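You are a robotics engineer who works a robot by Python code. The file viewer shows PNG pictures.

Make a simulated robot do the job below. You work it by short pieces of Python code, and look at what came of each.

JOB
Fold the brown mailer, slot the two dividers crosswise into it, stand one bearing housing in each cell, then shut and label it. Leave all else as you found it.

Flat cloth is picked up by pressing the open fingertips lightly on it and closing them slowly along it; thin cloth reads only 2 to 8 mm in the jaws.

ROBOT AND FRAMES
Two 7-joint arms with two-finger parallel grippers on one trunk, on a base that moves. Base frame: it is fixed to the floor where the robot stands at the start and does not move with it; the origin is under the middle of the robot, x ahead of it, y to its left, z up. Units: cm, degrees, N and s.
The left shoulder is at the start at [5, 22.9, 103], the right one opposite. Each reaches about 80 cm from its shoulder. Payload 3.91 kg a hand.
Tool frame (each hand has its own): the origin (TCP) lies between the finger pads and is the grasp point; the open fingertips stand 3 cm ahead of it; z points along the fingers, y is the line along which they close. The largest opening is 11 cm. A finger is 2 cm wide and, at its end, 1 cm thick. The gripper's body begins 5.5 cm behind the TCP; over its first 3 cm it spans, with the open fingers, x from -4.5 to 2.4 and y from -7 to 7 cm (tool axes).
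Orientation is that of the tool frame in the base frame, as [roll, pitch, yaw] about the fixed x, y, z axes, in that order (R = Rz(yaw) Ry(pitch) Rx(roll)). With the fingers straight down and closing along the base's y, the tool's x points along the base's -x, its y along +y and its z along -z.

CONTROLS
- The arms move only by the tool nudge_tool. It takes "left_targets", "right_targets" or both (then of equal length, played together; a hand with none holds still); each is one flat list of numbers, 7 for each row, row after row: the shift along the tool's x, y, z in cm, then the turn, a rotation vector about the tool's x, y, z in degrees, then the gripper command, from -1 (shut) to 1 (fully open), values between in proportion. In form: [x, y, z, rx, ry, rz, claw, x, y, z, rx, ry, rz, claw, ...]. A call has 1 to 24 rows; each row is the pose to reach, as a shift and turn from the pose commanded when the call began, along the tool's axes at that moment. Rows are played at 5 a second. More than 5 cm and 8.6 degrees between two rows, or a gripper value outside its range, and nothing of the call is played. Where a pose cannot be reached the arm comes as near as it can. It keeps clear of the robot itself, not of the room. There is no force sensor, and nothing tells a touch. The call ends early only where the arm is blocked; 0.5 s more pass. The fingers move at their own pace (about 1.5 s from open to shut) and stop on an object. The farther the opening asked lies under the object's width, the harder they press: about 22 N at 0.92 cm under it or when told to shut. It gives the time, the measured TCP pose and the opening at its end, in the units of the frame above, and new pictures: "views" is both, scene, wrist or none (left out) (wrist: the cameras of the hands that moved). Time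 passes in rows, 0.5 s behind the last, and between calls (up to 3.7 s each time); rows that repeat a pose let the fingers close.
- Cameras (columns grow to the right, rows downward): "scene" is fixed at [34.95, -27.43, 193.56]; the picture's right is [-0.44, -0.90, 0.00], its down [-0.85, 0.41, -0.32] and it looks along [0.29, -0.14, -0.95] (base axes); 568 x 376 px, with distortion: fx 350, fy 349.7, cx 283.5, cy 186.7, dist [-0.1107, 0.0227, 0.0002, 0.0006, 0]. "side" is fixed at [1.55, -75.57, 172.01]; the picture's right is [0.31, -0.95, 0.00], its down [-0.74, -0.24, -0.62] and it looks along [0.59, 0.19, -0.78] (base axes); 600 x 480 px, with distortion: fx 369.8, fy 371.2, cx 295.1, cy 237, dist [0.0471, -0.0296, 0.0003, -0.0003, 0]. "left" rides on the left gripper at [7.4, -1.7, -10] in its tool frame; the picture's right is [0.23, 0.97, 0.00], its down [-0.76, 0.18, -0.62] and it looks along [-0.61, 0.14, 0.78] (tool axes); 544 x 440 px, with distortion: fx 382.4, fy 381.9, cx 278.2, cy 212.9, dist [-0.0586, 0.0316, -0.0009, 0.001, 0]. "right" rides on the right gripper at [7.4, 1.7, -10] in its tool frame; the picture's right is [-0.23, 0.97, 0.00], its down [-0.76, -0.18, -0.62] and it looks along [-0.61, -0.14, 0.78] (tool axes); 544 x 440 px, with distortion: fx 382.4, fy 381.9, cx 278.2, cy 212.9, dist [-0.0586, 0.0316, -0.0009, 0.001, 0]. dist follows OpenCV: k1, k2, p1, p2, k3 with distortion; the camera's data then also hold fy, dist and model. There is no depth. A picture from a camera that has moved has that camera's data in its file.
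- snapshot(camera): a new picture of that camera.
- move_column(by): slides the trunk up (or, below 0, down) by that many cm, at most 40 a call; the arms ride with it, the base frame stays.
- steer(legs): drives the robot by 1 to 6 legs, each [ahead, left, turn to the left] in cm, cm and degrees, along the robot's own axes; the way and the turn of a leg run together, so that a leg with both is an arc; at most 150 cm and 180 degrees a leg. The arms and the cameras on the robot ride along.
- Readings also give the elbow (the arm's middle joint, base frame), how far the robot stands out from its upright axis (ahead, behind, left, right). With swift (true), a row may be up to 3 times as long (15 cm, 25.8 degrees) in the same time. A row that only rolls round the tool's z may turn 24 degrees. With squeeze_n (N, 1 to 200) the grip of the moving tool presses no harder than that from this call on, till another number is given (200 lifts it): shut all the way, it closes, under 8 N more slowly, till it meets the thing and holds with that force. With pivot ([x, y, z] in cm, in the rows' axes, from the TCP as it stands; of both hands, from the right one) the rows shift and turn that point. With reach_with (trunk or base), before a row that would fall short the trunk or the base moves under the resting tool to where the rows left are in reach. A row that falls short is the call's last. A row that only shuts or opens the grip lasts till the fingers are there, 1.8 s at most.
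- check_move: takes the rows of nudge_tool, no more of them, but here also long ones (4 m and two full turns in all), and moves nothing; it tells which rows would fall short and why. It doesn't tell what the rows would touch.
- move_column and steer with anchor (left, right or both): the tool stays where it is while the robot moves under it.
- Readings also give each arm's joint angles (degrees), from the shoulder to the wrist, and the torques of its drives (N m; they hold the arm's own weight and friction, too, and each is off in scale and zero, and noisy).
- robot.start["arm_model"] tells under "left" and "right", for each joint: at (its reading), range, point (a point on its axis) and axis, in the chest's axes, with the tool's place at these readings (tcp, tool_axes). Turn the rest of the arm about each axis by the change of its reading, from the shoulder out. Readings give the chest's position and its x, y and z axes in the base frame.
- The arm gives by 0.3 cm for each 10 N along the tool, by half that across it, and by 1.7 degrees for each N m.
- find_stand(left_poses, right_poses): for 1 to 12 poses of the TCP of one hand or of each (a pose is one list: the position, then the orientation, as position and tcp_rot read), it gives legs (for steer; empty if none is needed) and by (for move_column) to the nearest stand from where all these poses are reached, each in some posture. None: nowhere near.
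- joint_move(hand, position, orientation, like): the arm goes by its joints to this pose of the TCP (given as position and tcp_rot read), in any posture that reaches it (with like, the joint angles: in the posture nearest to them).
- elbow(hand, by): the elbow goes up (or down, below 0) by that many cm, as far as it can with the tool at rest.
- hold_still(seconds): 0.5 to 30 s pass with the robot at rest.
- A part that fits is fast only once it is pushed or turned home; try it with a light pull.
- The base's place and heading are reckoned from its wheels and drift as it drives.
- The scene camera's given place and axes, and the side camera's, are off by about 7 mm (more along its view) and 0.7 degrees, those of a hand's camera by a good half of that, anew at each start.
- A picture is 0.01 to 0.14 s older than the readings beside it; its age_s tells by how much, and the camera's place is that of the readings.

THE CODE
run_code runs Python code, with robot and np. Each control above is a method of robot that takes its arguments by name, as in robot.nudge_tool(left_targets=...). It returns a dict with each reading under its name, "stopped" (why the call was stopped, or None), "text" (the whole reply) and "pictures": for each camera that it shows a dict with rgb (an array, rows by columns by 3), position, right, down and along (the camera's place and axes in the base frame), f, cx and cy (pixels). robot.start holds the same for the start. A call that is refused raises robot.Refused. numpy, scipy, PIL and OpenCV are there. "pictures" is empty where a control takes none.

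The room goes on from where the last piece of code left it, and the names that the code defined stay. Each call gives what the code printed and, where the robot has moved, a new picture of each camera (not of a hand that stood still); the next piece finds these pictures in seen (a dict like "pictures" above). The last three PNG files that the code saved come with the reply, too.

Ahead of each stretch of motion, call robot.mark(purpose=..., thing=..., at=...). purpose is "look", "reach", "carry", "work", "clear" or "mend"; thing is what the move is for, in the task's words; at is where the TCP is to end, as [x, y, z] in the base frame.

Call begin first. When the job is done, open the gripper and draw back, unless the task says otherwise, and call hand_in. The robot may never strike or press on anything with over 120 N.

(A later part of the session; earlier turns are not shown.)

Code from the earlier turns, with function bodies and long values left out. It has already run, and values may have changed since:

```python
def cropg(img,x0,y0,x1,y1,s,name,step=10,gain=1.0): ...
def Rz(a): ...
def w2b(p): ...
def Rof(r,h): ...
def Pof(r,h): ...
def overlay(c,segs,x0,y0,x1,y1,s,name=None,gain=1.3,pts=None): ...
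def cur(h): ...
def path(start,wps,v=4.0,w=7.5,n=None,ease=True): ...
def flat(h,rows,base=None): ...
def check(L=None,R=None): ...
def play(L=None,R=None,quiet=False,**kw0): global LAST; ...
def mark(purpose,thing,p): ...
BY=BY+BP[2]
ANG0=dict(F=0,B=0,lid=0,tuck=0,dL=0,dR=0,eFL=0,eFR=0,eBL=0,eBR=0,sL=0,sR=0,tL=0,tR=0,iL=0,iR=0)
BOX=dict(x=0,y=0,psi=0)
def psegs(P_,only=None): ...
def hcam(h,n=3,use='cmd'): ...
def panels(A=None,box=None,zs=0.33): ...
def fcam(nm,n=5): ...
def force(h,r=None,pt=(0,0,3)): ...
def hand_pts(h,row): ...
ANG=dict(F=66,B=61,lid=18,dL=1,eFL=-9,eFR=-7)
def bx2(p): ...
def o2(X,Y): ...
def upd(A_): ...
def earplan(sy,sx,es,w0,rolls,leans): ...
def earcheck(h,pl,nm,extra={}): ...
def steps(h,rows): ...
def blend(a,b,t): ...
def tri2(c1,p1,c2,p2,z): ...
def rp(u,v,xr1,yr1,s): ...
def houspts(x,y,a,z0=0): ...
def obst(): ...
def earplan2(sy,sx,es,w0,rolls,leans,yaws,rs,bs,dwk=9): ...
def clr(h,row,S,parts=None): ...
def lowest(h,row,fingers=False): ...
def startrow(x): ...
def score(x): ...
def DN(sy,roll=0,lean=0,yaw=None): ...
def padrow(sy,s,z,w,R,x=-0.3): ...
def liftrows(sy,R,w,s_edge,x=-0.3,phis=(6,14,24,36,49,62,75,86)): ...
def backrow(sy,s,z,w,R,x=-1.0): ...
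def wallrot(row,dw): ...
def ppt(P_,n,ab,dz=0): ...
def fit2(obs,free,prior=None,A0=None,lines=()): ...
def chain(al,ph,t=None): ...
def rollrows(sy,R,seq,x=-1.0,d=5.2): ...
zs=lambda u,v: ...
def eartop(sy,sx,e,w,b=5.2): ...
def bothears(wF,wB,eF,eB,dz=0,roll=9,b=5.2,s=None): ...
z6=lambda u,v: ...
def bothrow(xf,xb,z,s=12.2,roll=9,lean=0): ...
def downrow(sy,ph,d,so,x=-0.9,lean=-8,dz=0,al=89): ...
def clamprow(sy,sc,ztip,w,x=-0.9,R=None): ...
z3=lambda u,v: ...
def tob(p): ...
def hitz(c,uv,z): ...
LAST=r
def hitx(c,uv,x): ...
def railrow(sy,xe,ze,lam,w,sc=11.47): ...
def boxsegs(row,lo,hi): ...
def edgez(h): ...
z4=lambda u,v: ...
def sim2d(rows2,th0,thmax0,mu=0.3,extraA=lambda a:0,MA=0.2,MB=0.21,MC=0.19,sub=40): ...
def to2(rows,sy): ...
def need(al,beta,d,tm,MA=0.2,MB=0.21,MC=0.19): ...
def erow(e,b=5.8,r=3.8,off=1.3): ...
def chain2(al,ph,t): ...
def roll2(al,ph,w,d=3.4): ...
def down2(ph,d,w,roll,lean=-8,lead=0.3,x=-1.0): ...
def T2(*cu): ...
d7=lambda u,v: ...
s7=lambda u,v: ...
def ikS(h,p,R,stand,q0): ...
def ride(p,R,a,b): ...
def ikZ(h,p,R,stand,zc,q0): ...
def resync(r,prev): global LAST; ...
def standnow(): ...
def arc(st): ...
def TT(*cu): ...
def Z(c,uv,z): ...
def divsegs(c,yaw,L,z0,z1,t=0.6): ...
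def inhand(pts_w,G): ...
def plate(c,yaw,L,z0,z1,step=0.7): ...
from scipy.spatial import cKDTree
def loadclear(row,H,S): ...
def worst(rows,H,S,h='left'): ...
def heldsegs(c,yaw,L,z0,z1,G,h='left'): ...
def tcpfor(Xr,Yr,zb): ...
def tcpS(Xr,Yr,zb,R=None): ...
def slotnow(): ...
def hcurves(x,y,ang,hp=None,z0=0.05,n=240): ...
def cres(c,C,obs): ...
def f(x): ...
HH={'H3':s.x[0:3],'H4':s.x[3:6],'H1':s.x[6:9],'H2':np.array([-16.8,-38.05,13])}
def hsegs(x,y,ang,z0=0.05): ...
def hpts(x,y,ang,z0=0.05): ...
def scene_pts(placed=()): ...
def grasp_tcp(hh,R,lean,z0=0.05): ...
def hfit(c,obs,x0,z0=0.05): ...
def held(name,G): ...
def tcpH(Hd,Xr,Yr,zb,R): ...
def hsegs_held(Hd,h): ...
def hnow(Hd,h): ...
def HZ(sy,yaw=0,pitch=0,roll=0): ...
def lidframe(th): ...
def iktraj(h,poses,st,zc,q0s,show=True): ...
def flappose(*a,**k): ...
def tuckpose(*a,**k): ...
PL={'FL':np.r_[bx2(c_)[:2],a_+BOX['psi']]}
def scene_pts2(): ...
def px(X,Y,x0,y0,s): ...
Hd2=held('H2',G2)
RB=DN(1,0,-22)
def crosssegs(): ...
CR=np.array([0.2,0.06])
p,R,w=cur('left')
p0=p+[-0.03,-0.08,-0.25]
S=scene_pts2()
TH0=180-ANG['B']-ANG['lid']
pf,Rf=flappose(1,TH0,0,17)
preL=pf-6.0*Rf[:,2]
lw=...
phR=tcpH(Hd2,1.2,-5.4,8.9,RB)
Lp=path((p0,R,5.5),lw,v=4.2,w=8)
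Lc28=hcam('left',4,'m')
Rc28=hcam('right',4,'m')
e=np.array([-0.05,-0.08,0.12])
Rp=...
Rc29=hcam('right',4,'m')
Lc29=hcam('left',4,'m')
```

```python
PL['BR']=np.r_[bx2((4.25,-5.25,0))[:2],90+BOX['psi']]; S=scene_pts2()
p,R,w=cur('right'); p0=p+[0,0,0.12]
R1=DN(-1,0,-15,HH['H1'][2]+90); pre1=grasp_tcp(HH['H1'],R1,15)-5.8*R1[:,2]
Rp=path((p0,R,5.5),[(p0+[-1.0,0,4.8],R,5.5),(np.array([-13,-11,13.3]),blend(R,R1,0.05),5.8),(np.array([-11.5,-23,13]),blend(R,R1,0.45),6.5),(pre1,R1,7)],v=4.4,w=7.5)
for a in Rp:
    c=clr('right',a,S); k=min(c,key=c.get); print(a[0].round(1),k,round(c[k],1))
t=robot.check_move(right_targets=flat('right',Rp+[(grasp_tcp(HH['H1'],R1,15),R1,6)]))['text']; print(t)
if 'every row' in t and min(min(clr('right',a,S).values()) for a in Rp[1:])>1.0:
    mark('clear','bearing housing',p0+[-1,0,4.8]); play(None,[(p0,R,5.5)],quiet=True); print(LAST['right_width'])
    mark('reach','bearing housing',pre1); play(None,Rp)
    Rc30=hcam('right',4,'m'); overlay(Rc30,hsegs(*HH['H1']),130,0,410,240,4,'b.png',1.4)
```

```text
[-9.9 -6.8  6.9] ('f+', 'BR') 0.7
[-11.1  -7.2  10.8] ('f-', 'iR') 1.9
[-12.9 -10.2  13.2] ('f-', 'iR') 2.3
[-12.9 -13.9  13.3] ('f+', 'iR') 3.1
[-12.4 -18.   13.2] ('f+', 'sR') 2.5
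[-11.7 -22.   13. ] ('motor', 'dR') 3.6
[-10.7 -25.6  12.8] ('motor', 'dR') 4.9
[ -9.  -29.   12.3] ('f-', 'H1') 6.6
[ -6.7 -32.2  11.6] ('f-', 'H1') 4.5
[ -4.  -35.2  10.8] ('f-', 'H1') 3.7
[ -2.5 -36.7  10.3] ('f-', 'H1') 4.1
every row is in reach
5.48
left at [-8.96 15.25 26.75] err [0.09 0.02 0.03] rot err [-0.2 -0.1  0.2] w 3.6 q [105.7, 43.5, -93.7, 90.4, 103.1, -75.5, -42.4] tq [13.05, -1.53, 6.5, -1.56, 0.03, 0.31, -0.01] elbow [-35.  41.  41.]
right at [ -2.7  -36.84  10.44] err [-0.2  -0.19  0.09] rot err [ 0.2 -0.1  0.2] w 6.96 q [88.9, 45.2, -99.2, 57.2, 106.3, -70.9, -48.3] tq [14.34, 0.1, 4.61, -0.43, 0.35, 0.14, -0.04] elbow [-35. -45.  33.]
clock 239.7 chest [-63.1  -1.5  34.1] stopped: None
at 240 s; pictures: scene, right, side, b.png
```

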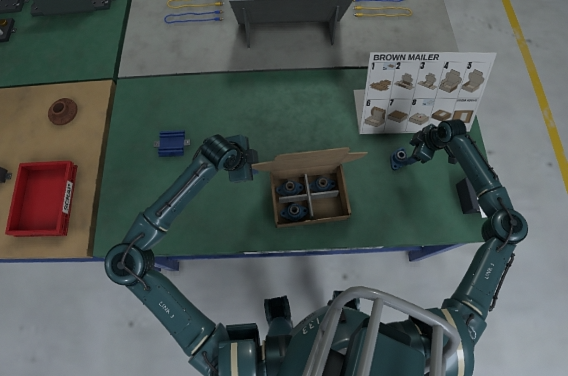

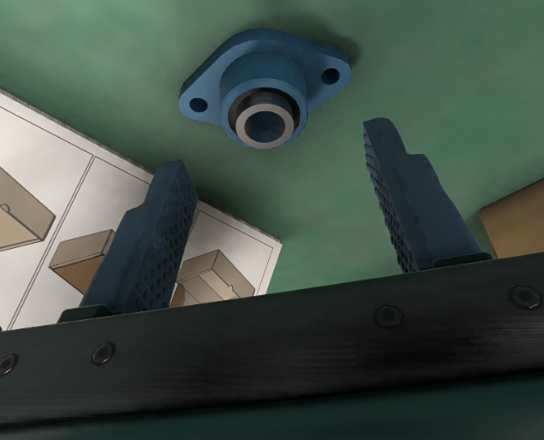

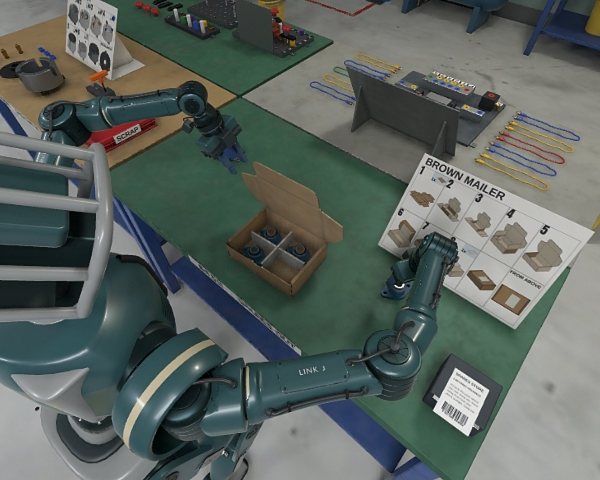

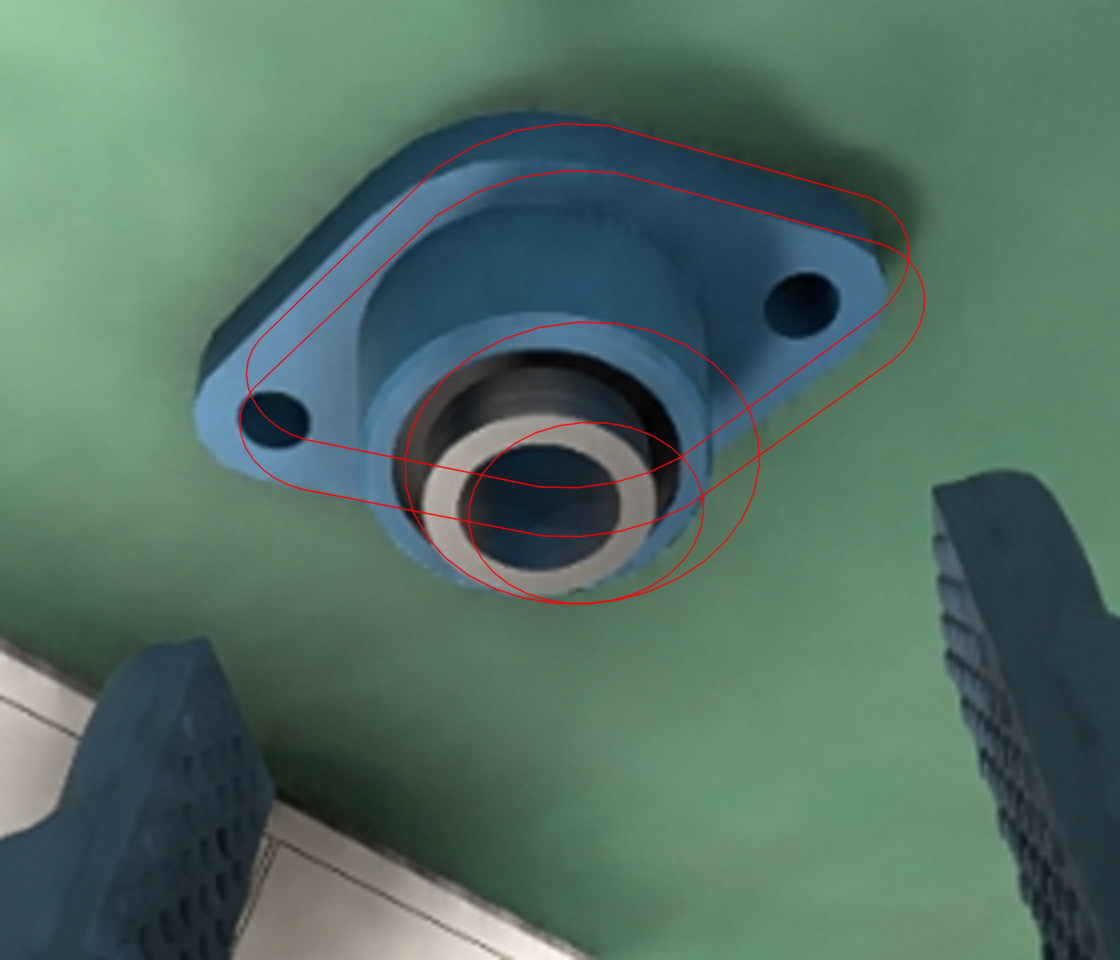

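```python
HH['H1']=hfit(Rc30,dict(hole=[px(274,419,130,0,4),px(801,305,130,0,4)],cc=[px(539,505,130,0,4)]),HH['H1'])
R1=DN(-1,0,-15,HH['H1'][2]+90); g1=grasp_tcp(HH['H1'],R1,15)-np.array([-0.15,-0.15,0.06])
mark('reach','bearing housing',g1); play(None,path('right',[(g1,R1,6.0)],n=4))
off=HH['H1'][:2]-(w2b(Pof(LAST,'right'))-(grasp_tcp(HH['H1'],R1,15)-np.r_[HH['H1'][:2],0]))[:2]; print(off,force('right'))
if np.linalg.norm(off)<0.35 and abs(force('right')[2])<4:
    play(None,[(g1,R1,w) for w in (5.1,4.5,0)])
    G1=dict(p=w2b(Pof(LAST,'right')),R=Rz(BY).T@Rof(LAST,'right'))
Rc31=hcam('right',3,'m'); overlay(Rc31,hsegs(*HH['H1']),130,40,430,300,3,'b.png',1.4);
```

```text
[ -1.11 -35.46 -33.77] [-0.1 -0.3  0.1 -0.3  0.   0.7]
left at [-8.95 15.25 26.74] err [0.1  0.01 0.02] rot err [-0.2 -0.1  0.2] w 3.6 q [106.0, 43.4, -93.5, 90.2, 103.3, -75.9, -42.5] tq [13.05, -1.32, 6.52, -1.38, 0.01, 0.35, 0.0] elbow [-35.  41.  40.]
right at [ -1.39 -35.69   4.66] err [-0.1   0.1  -0.02] rot err [0.3 0.1 0.5] w 5.99 q [83.5, 39.7, -101.2, 49.3, 108.8, -65.5, -51.6] tq [15.58, 1.71, 3.65, -0.64, 0.18, 0.23, 0.04] elbow [-33. -43.  30.]
clock 241.2 chest [-63.   -1.5  33.8] stopped: None
[-0.04801347 -0.2482517 ] [-0.4  0.   1.3]
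left at [-8.95 15.25 26.74] err [0.1  0.01 0.02] rot err [-0.2 -0.1  0.2] w 3.6 q [106.0, 43.4, -93.5, 90.2, 103.3, -75.9, -42.5] tq [13.19, -1.49, 6.52, -1.48, -0.01, 0.32, -0.01] elbow [-35.  41.  40.]
right at [ -1.37 -35.66   4.67] err [-0.09  0.12 -0.01] rot err [0.1 0.4 0.3] w 4.46 q [83.6, 39.5, -101.2, 49.3, 108.4, -65.6, -51.3] tq [15.08, 1.37, 3.89, -0.68, 0.11, 0.23, -0.02] elbow [-33. -43.  31.]
clock 242.8 chest [-63.   -1.5  33.8] stopped: None
at 243 s; pictures: scene, right, side, b.png
```

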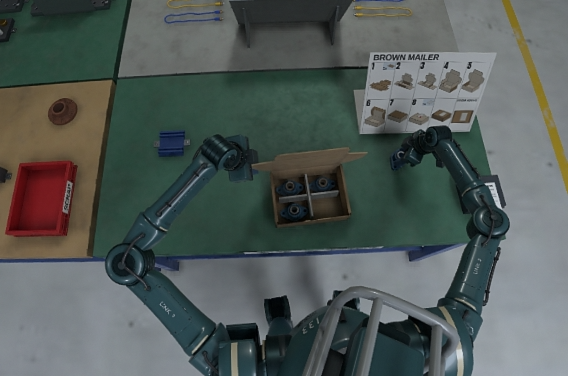

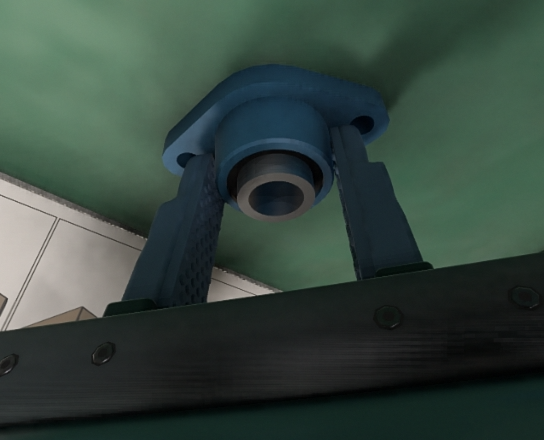

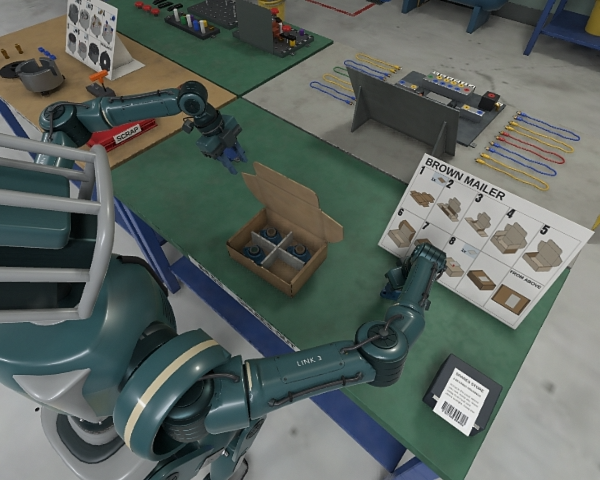

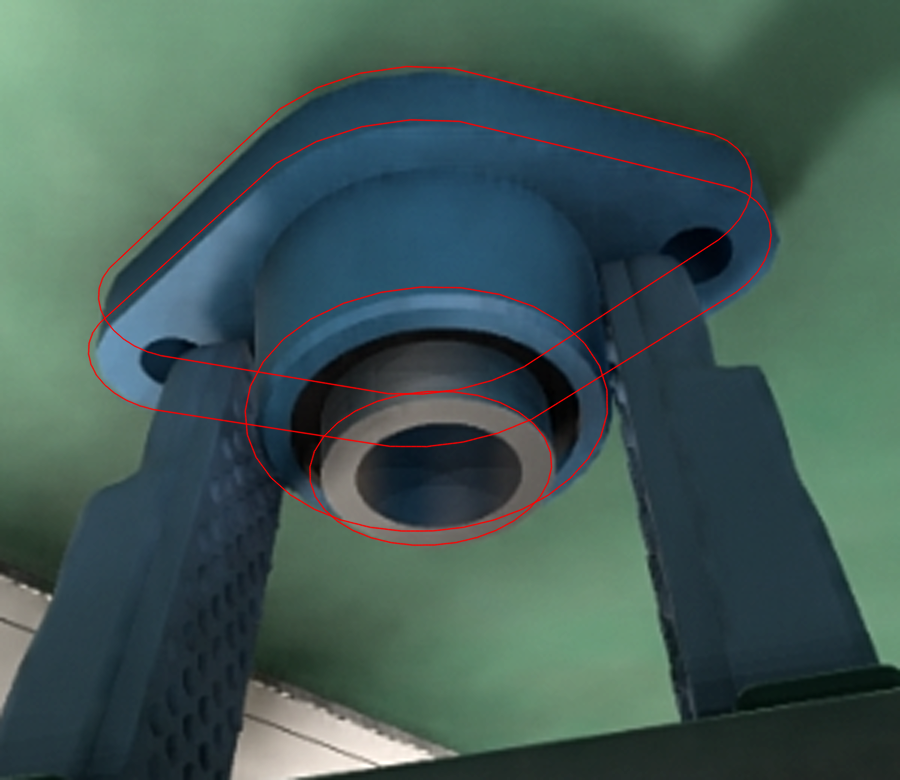

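```python
HH['H1']=HH['H1']+[-0.06,0.08,0]
Hd1=held('H1',G1); HH.pop('H1'); S=scene_pts2()
p,R,w=cur('right'); RF=DN(-1,0,-15)
ph=tcpH(Hd1,-3.75,-5.35,8.9,RF)
Rp=path('right',[(p+[-0.2,0.1,2.5],blend(R,RF,0.02),0),(np.array([-8.5,-28.5,11.5]),blend(R,RF,0.4),0),(np.array([-14.8,-17,13.7]),blend(R,RF,0.88),0),(ph,RF,0)],v=4.4,w=7.5)
worst(Rp,Hd1['pts'],S,'right')
t=robot.check_move(right_targets=flat('right',Rp))['text']; print(t)
if 'every row' in t and min(min(loadclear(a,Hd1['pts'],S).values()) for a in Rp)>1.1:
    mark('carry','bearing housing',ph); play(None,Rp)
    Rc32=hcam('right',4,'m'); overlay(Rc32,hsegs_held(Hd1,'right')+crosssegs(),0,0,544,320,2,'b.png',1.4); print(hnow(Hd1,'right'),force('right'))
```

```text
[ -1.4 -35.7   6.7] load dR 17.6 hand ('rail', 'dR') 12.8
[ -2.8 -34.6   9. ] load dR 15.2 hand ('rail', 'dR') 11.2
[ -5.4 -32.   10.3] load dR 12.4 hand ('rail', 'dR') 8.8
[ -8.  -29.1  11.3] load dR 9.8 hand ('motor', 'dR') 7.1
[-10.  -26.3  12.2] load dR 7.8 hand ('motor', 'dR') 4.9
[-11.9 -23.4  12.9] load sR 5.8 hand ('motor', 'dR') 3.9
[-13.5 -20.3  13.5] load sR 2.8 hand ('motor', 'dR') 4.2
[-14.8 -17.   13.7] load iR 1.4 hand ('f+', 'sR') 4.0
[-15.8 -13.1  13.7] load sR 1.5 hand ('f+', 'iR') 2.8
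[-16.6  -9.1  13.6] load iR 1.4 hand ('f-', 'iR') 4.1
[-16.9  -7.1  13.5] load iR 1.9 hand ('f+', 'F') 5.3
every row is in reach
left at [-8.92 15.23 26.7 ] err [ 0.13 -0.   -0.02] rot err [-0.2 -0.1  0.2] w 3.6 q [105.5, 43.6, -93.8, 90.6, 102.9, -75.3, -42.4] tq [13.48, -0.79, 6.62, -1.45, 0.04, 0.29, -0.02] elbow [-35.  41.  40.]
right at [-17.05  -7.25  13.65] err [-0.2  -0.13  0.13] rot err [-0.   0.1  0.5] w 4.46 q [100.7, 24.9, -106.3, 106.1, 81.1, -73.1, 80.4] tq [14.35, 1.26, 6.89, -1.24, -0.33, 0.23, -0.06] elbow [-30. -36.  39.]
clock 245.5 chest [-62.9  -1.5  34.3] stopped: None
(array([-3.96, -5.47,  9.03]), -89.8) [ 0.3 -0.6 -4.4]
at 245 s; pictures: scene, right, side, b.png
```

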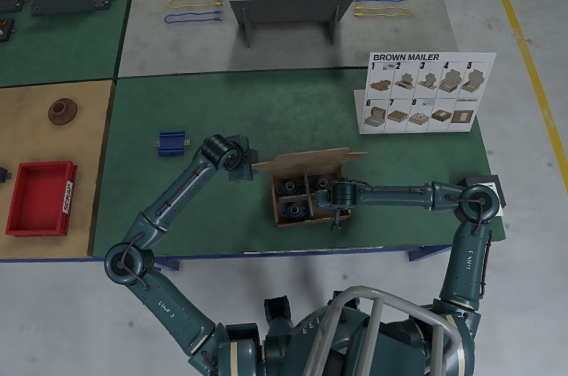

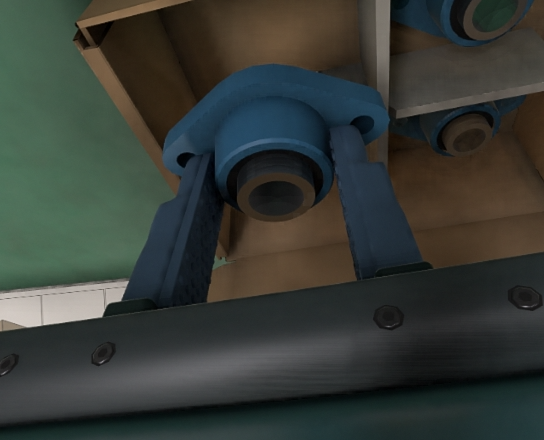

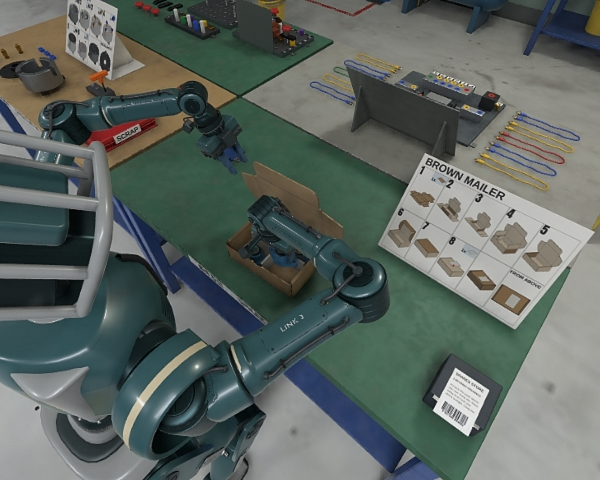

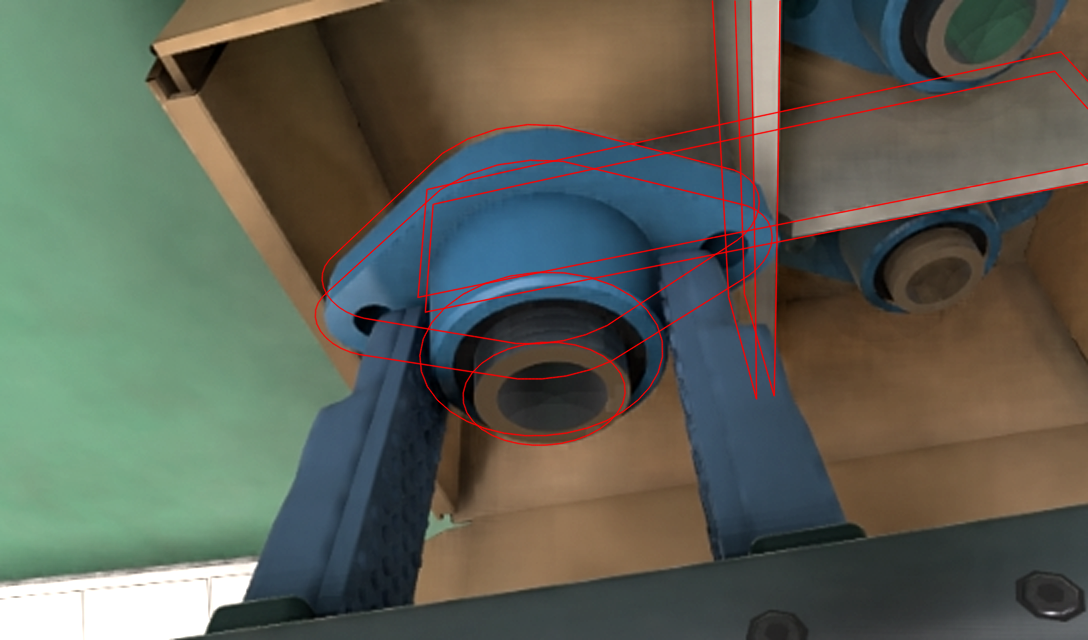

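```python
e=np.array([-0.15,-0.06,0.15])
Rp=path('right',[(tcpH(Hd1,-3.75,-5.5,7.0,RF)-e,RF,0),(tcpH(Hd1,-3.75,-5.5,1.2,RF)-e,RF,0)],v=2.8)+[(tcpH(Hd1,-3.75,-5.5,z,RF)-e,RF,0) for z in (0.55,0.15)]
mark('carry','bearing housing',Rp[-1][0]); play(None,Rp)
print(hnow(Hd1,'right'),force('right'))
Rc33=hcam('right',4,'m'); Lc33=hcam('left',5,'m'); Dc=fcam('side',5); Sc=fcam('scene',5)
cropg(Lc33['rgb'],0,0,320,300,4,'b.png',20,1.6); cropg(Dc['rgb'],215,140,365,260,8,'a.png',10,1.4); cropg(Sc['rgb'],240,135,380,195,9,'c.png',10,1.5)
```

```text
left at [-8.97 15.26 26.75] err [0.09 0.03 0.03] rot err [-0.2 -0.1  0.2] w 3.6 q [105.8, 43.5, -93.6, 90.4, 103.1, -75.6, -42.4] tq [12.79, -1.22, 6.68, -1.12, -0.03, 0.36, -0.02] elbow [-35.  41.  40.]
right at [-16.83  -7.25   5.1 ] err [-0.13 -0.03  0.48] rot err [ 0.1 -0.1  0.5] w 4.46 q [92.5, 22.6, -112.5, 102.6, 71.3, -65.9, 83.5] tq [11.7, 0.62, 3.51, -0.07, 0.23, -0.05, 0.04] elbow [-29. -35.  34.]
clock 247.1 chest [-63.   -1.5  33.9] stopped: None
(array([-3.72, -5.46,  0.48]), -89.8) [0.8 0.4 4.7]
at 247 s; pictures: scene, right, side, b.png, a.png, c.png
```

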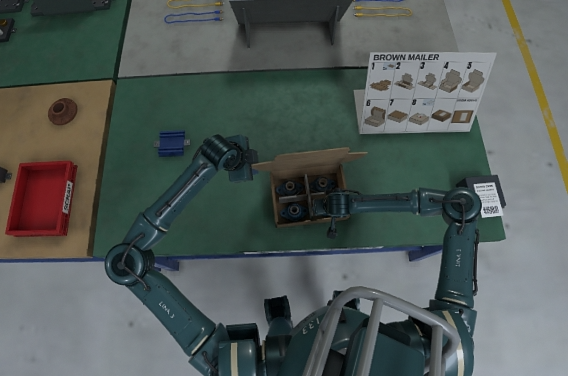

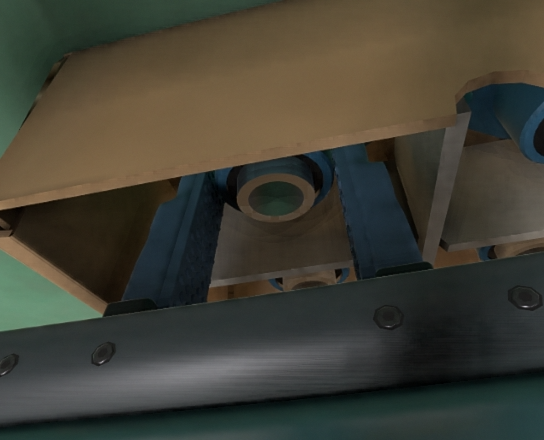

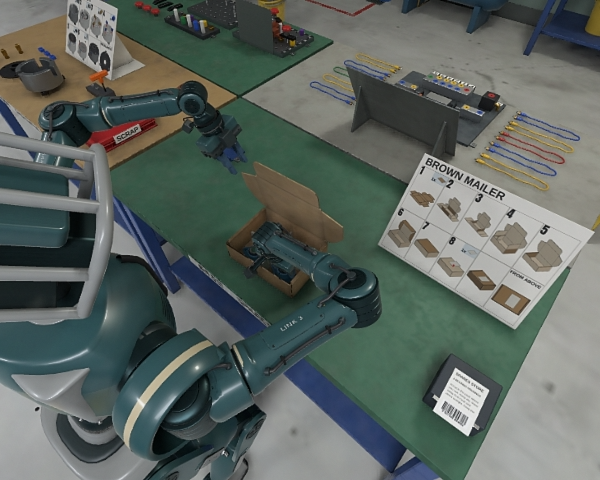

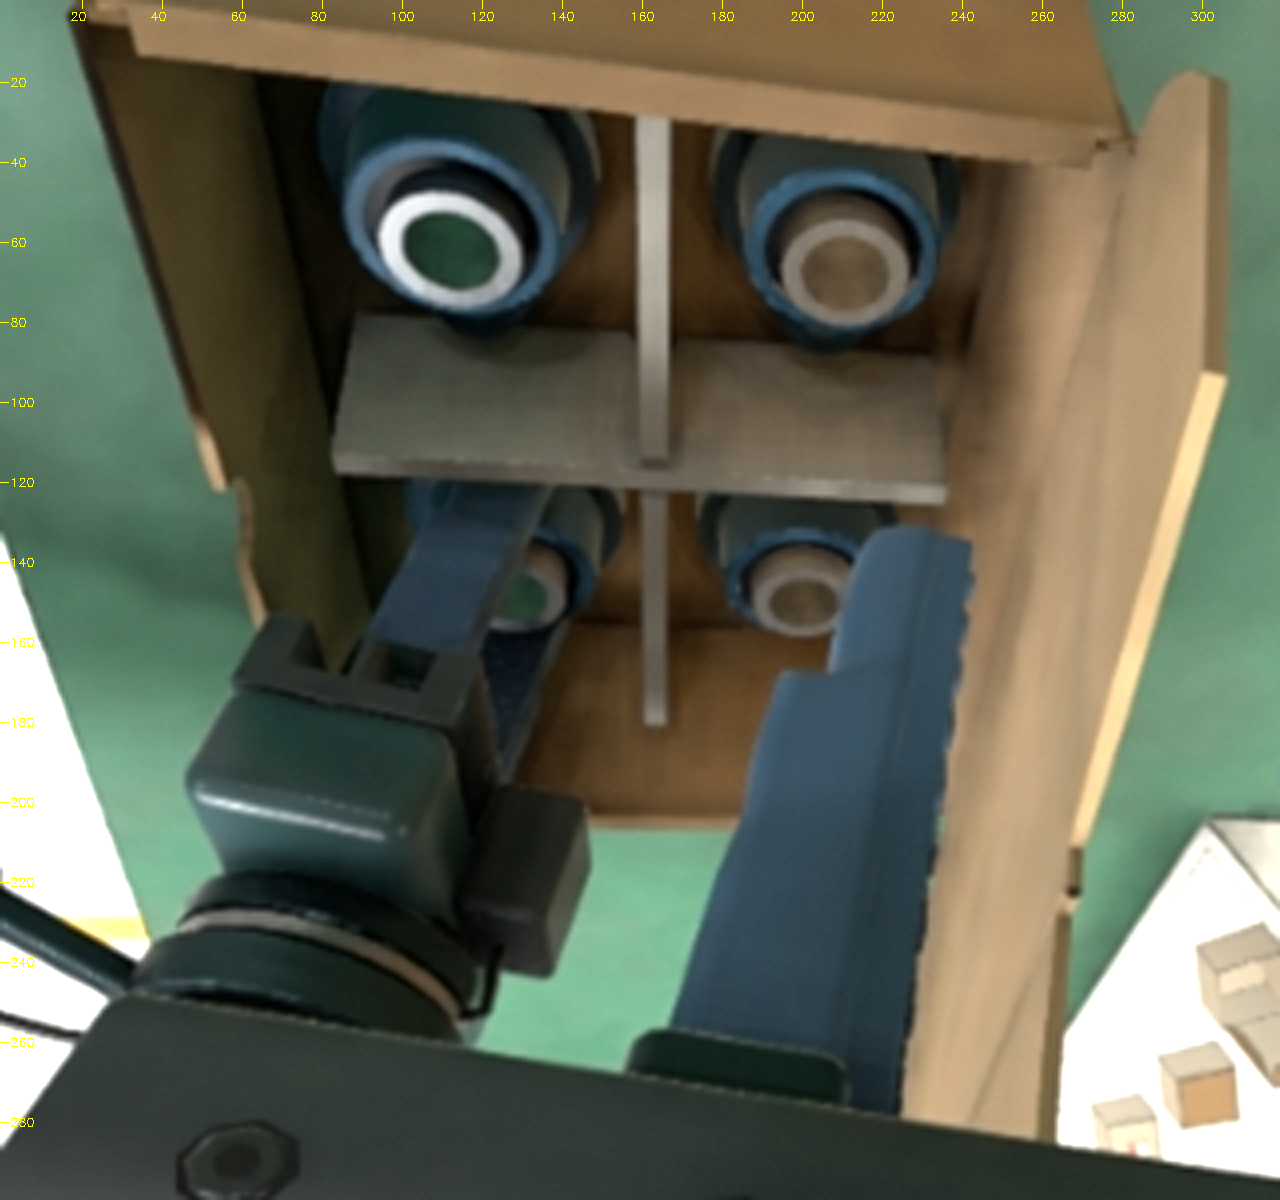

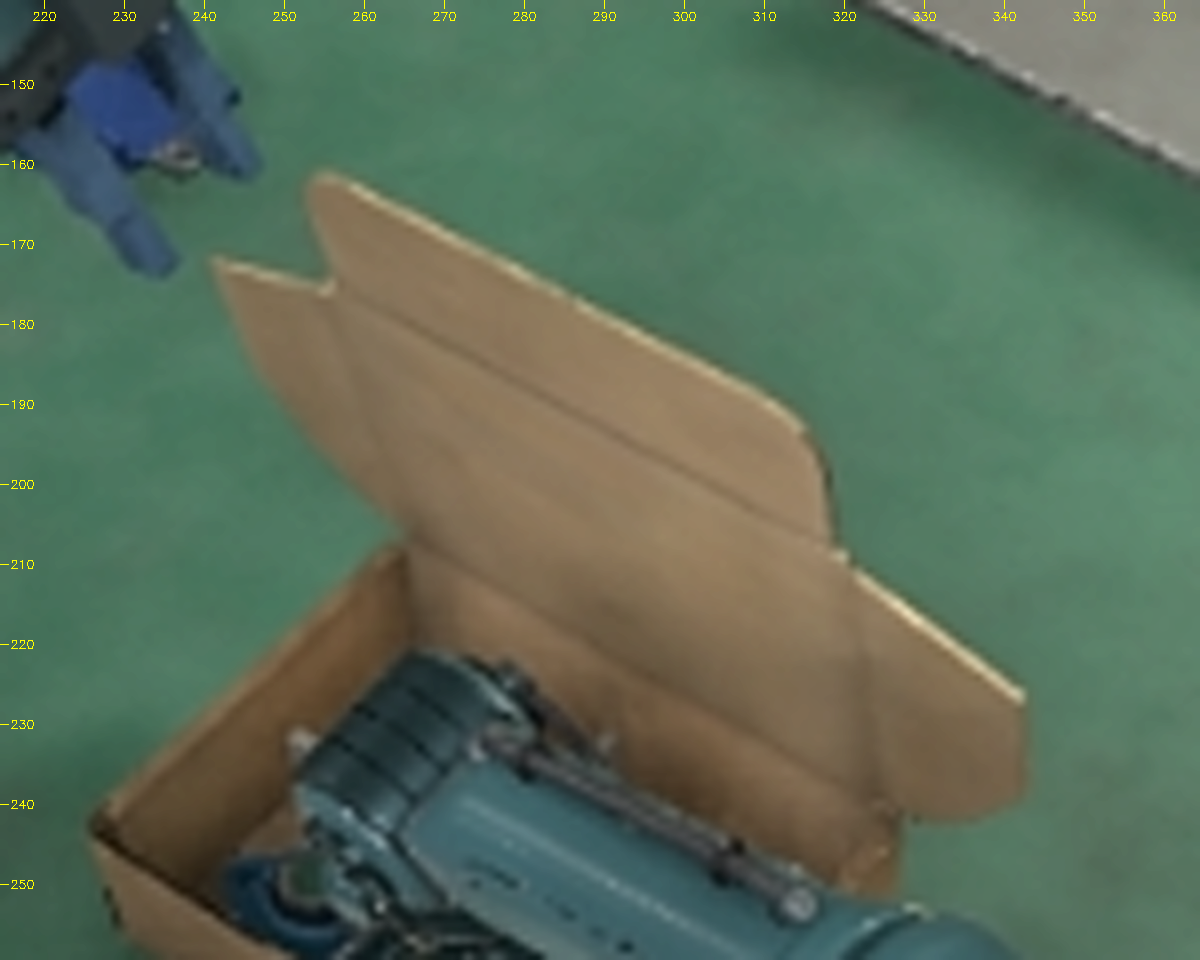

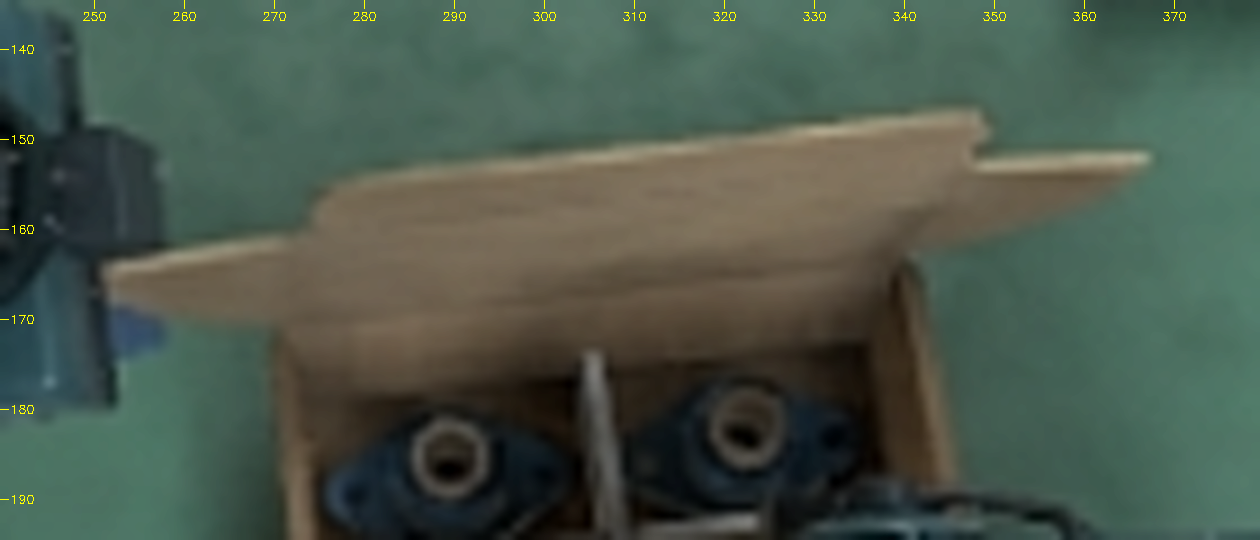

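```python
obs=[(Lc33,'dL',(28.9,17),(300.3,92.7)),(Lc33,'dL',(28.9,17,-0.28),(305.7,93.5)),(Lc33,'dL',(31.15,10.75),(266.3,211)),(Lc33,'dL',(22.7,17,-0.28),(306.3,20.5)),
 (Dc,'dL',(28.9,17),(241,171.7),0.7),(Dc,'dR',(28.9,-17),(342.5,226.8),0.7),(Sc,'dL',(28.9,17),(251,164.2),0.7),(Sc,'dR',(28.9,-17),(367.3,152.4),0.7),
 (Lc33,'B',(15.65,11.45),(280,35.5)),(Lc33,'F',(-15.65,11.45),(21,3),0.5)]
A_=fit2(obs,['lid','dL','dR','B','x','y','psi'],prior={'x':0.2,'y':0.2,'psi':0.3,'B':1.5})
a={k:v for k,v in A_.items() if k in ANG0}; b={k:v for k,v in A_.items() if k not in ANG0}
overlay(Lc33,psegs(panels(a,b)),0,0,340,300,4,'a.png',1.5);
```

```text
{'lid': 15.18, 'dL': -1.03, 'dR': 1.86, 'B': 86.22, 'x': -12.77, 'y': -1.84, 'psi': 1.9} res [0.9 0.7 1.6 0.6 0.7 0.6 0.5 0.4 3.  2.6] []
at 247 s; pictures: a.png
```

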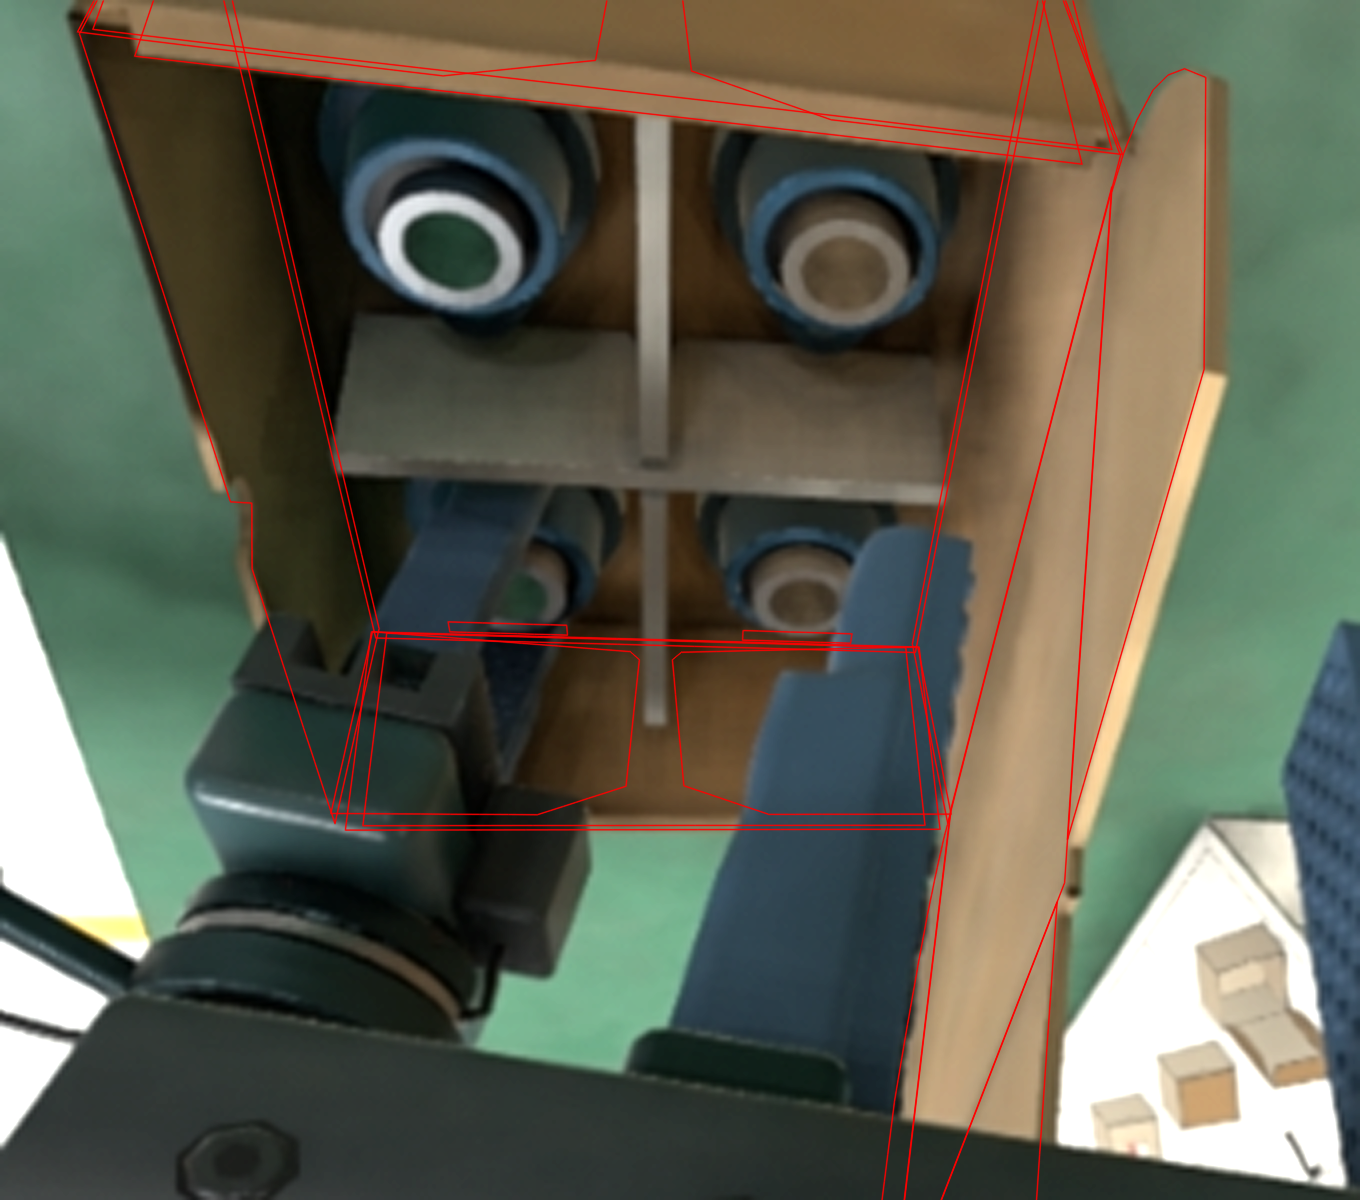

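```python
CRw=bx2((CR[0],CR[1],0)); PL['FR']=np.r_[bx2((-3.72,-5.3,0))[:2],90+BOX['psi']]
upd(A_); CR=tob(CRw)[:2]; S=scene_pts2(); TH0=180-ANG['B']-ANG['lid']; print(TH0,CR)
p,R,w=cur('right'); p0=p+[0,0,0.25]
pf,Rf=flappose(-1,TH0,0,17); preR=pf-6.0*Rf[:,2]; print(preR)
rw=[(p0+[-0.3,0,5],R,5.5),(np.array([-16.8,-10.5,14.8]),blend(R,Rf,0.1),5),(np.array([-15,-16.5,22]),blend(R,Rf,0.55),4),(np.array([-12,-18.3,27]),blend(R,Rf,0.9),3.6),(preR,Rf,3.6)]
Rp=path((p0,R,5.5),rw,v=4.2,w=8)
for a in Rp:
    c=clr('right',a,S); k=min(c,key=c.get); print(a[0].round(1),k,round(c[k],1))
t=robot.check_move(right_targets=flat('right',Rp))['text']; print(t)
if 'every row' in t and min(min(clr('right',a,S).values()) for a in Rp[1:])>1.0:
    mark('clear','bearing housing',p0+[0,0,5]); play(None,[(p0,R,0),(p0,R,5.5)],quiet=True); print(LAST['right_width'])
    mark('reach','right dust flap of the lid',preR); play(None,Rp)
    Rc34=hcam('right',5,'m'); Lc34=hcam('left',5,'m'); Dc=fcam('side',5); Sc=fcam('scene',5)
    overlay(Rc34,psegs(panels()),210,0,544,300,4,'a.png',1.5); cropg(Rc34['rgb'],210,0,544,300,4,'b.png',20,1.6); cropg(Sc['rgb'],255,140,370,235,9,'c.png',10,1.7)
```

```text
78.6 [0.0271889  0.23873096]
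[ -7.25457803 -18.41136375  26.85045157]
[-16.9  -7.2   7. ] ('f+', 'FR') 0.6
[-17.   -7.5  11.1] ('f-', 'iR') 2.1
[-16.8 -10.1  14.3] ('f-', 'iR') 3.5
[-16.6 -11.8  16.5] ('f-', 'iR') 5.8
[-16.3 -13.3  18. ] ('motor', 'tuck') 5.8
[-16.  -14.5  19.3] ('motor', 'tuck') 5.6
[-15.6 -15.5  20.5] ('motor', 'tuck') 5.4
[-15.1 -16.3  21.7] ('f-', 'dR') 5.3
[-14.7 -17.   23.1] ('f-', 'dR') 4.5
[-14.1 -17.5  24.8] ('f-', 'dR') 4.3
[-13.4 -18.   26.2] ('f-', 'dR') 4.5
[-12.3 -18.3  27. ] ('f-', 'dR') 4.4
[ -9.3 -18.4  27. ] ('f-', 'dR') 3.4
[ -7.3 -18.4  26.9] ('f+', 'dR') 3.4
every row is in reach
5.48
left at [-8.95 15.25 26.75] err [0.1  0.01 0.03] rot err [-0.2 -0.1  0.2] w 3.6 q [105.8, 43.5, -93.6, 90.3, 103.2, -75.7, -42.4] tq [12.7, -1.33, 6.5, -1.57, 0.03, 0.34, -0.03] elbow [-35.  41.  40.]
right at [ -7.57 -18.66  26.92] err [-0.31 -0.25  0.07] rot err [ 0.3 -0.1  0.3] w 3.55 q [105.6, 40.6, -94.0, 83.0, 107.0, -77.9, -51.5] tq [13.17, -1.03, 5.87, -1.69, 0.23, 0.27, -0.05] elbow [-34. -43.  40.]
clock 251.5 chest [-63.   -1.5  33.9] stopped: None
at 251 s; pictures: scene, right, side, a.png, b.png, c.png
```

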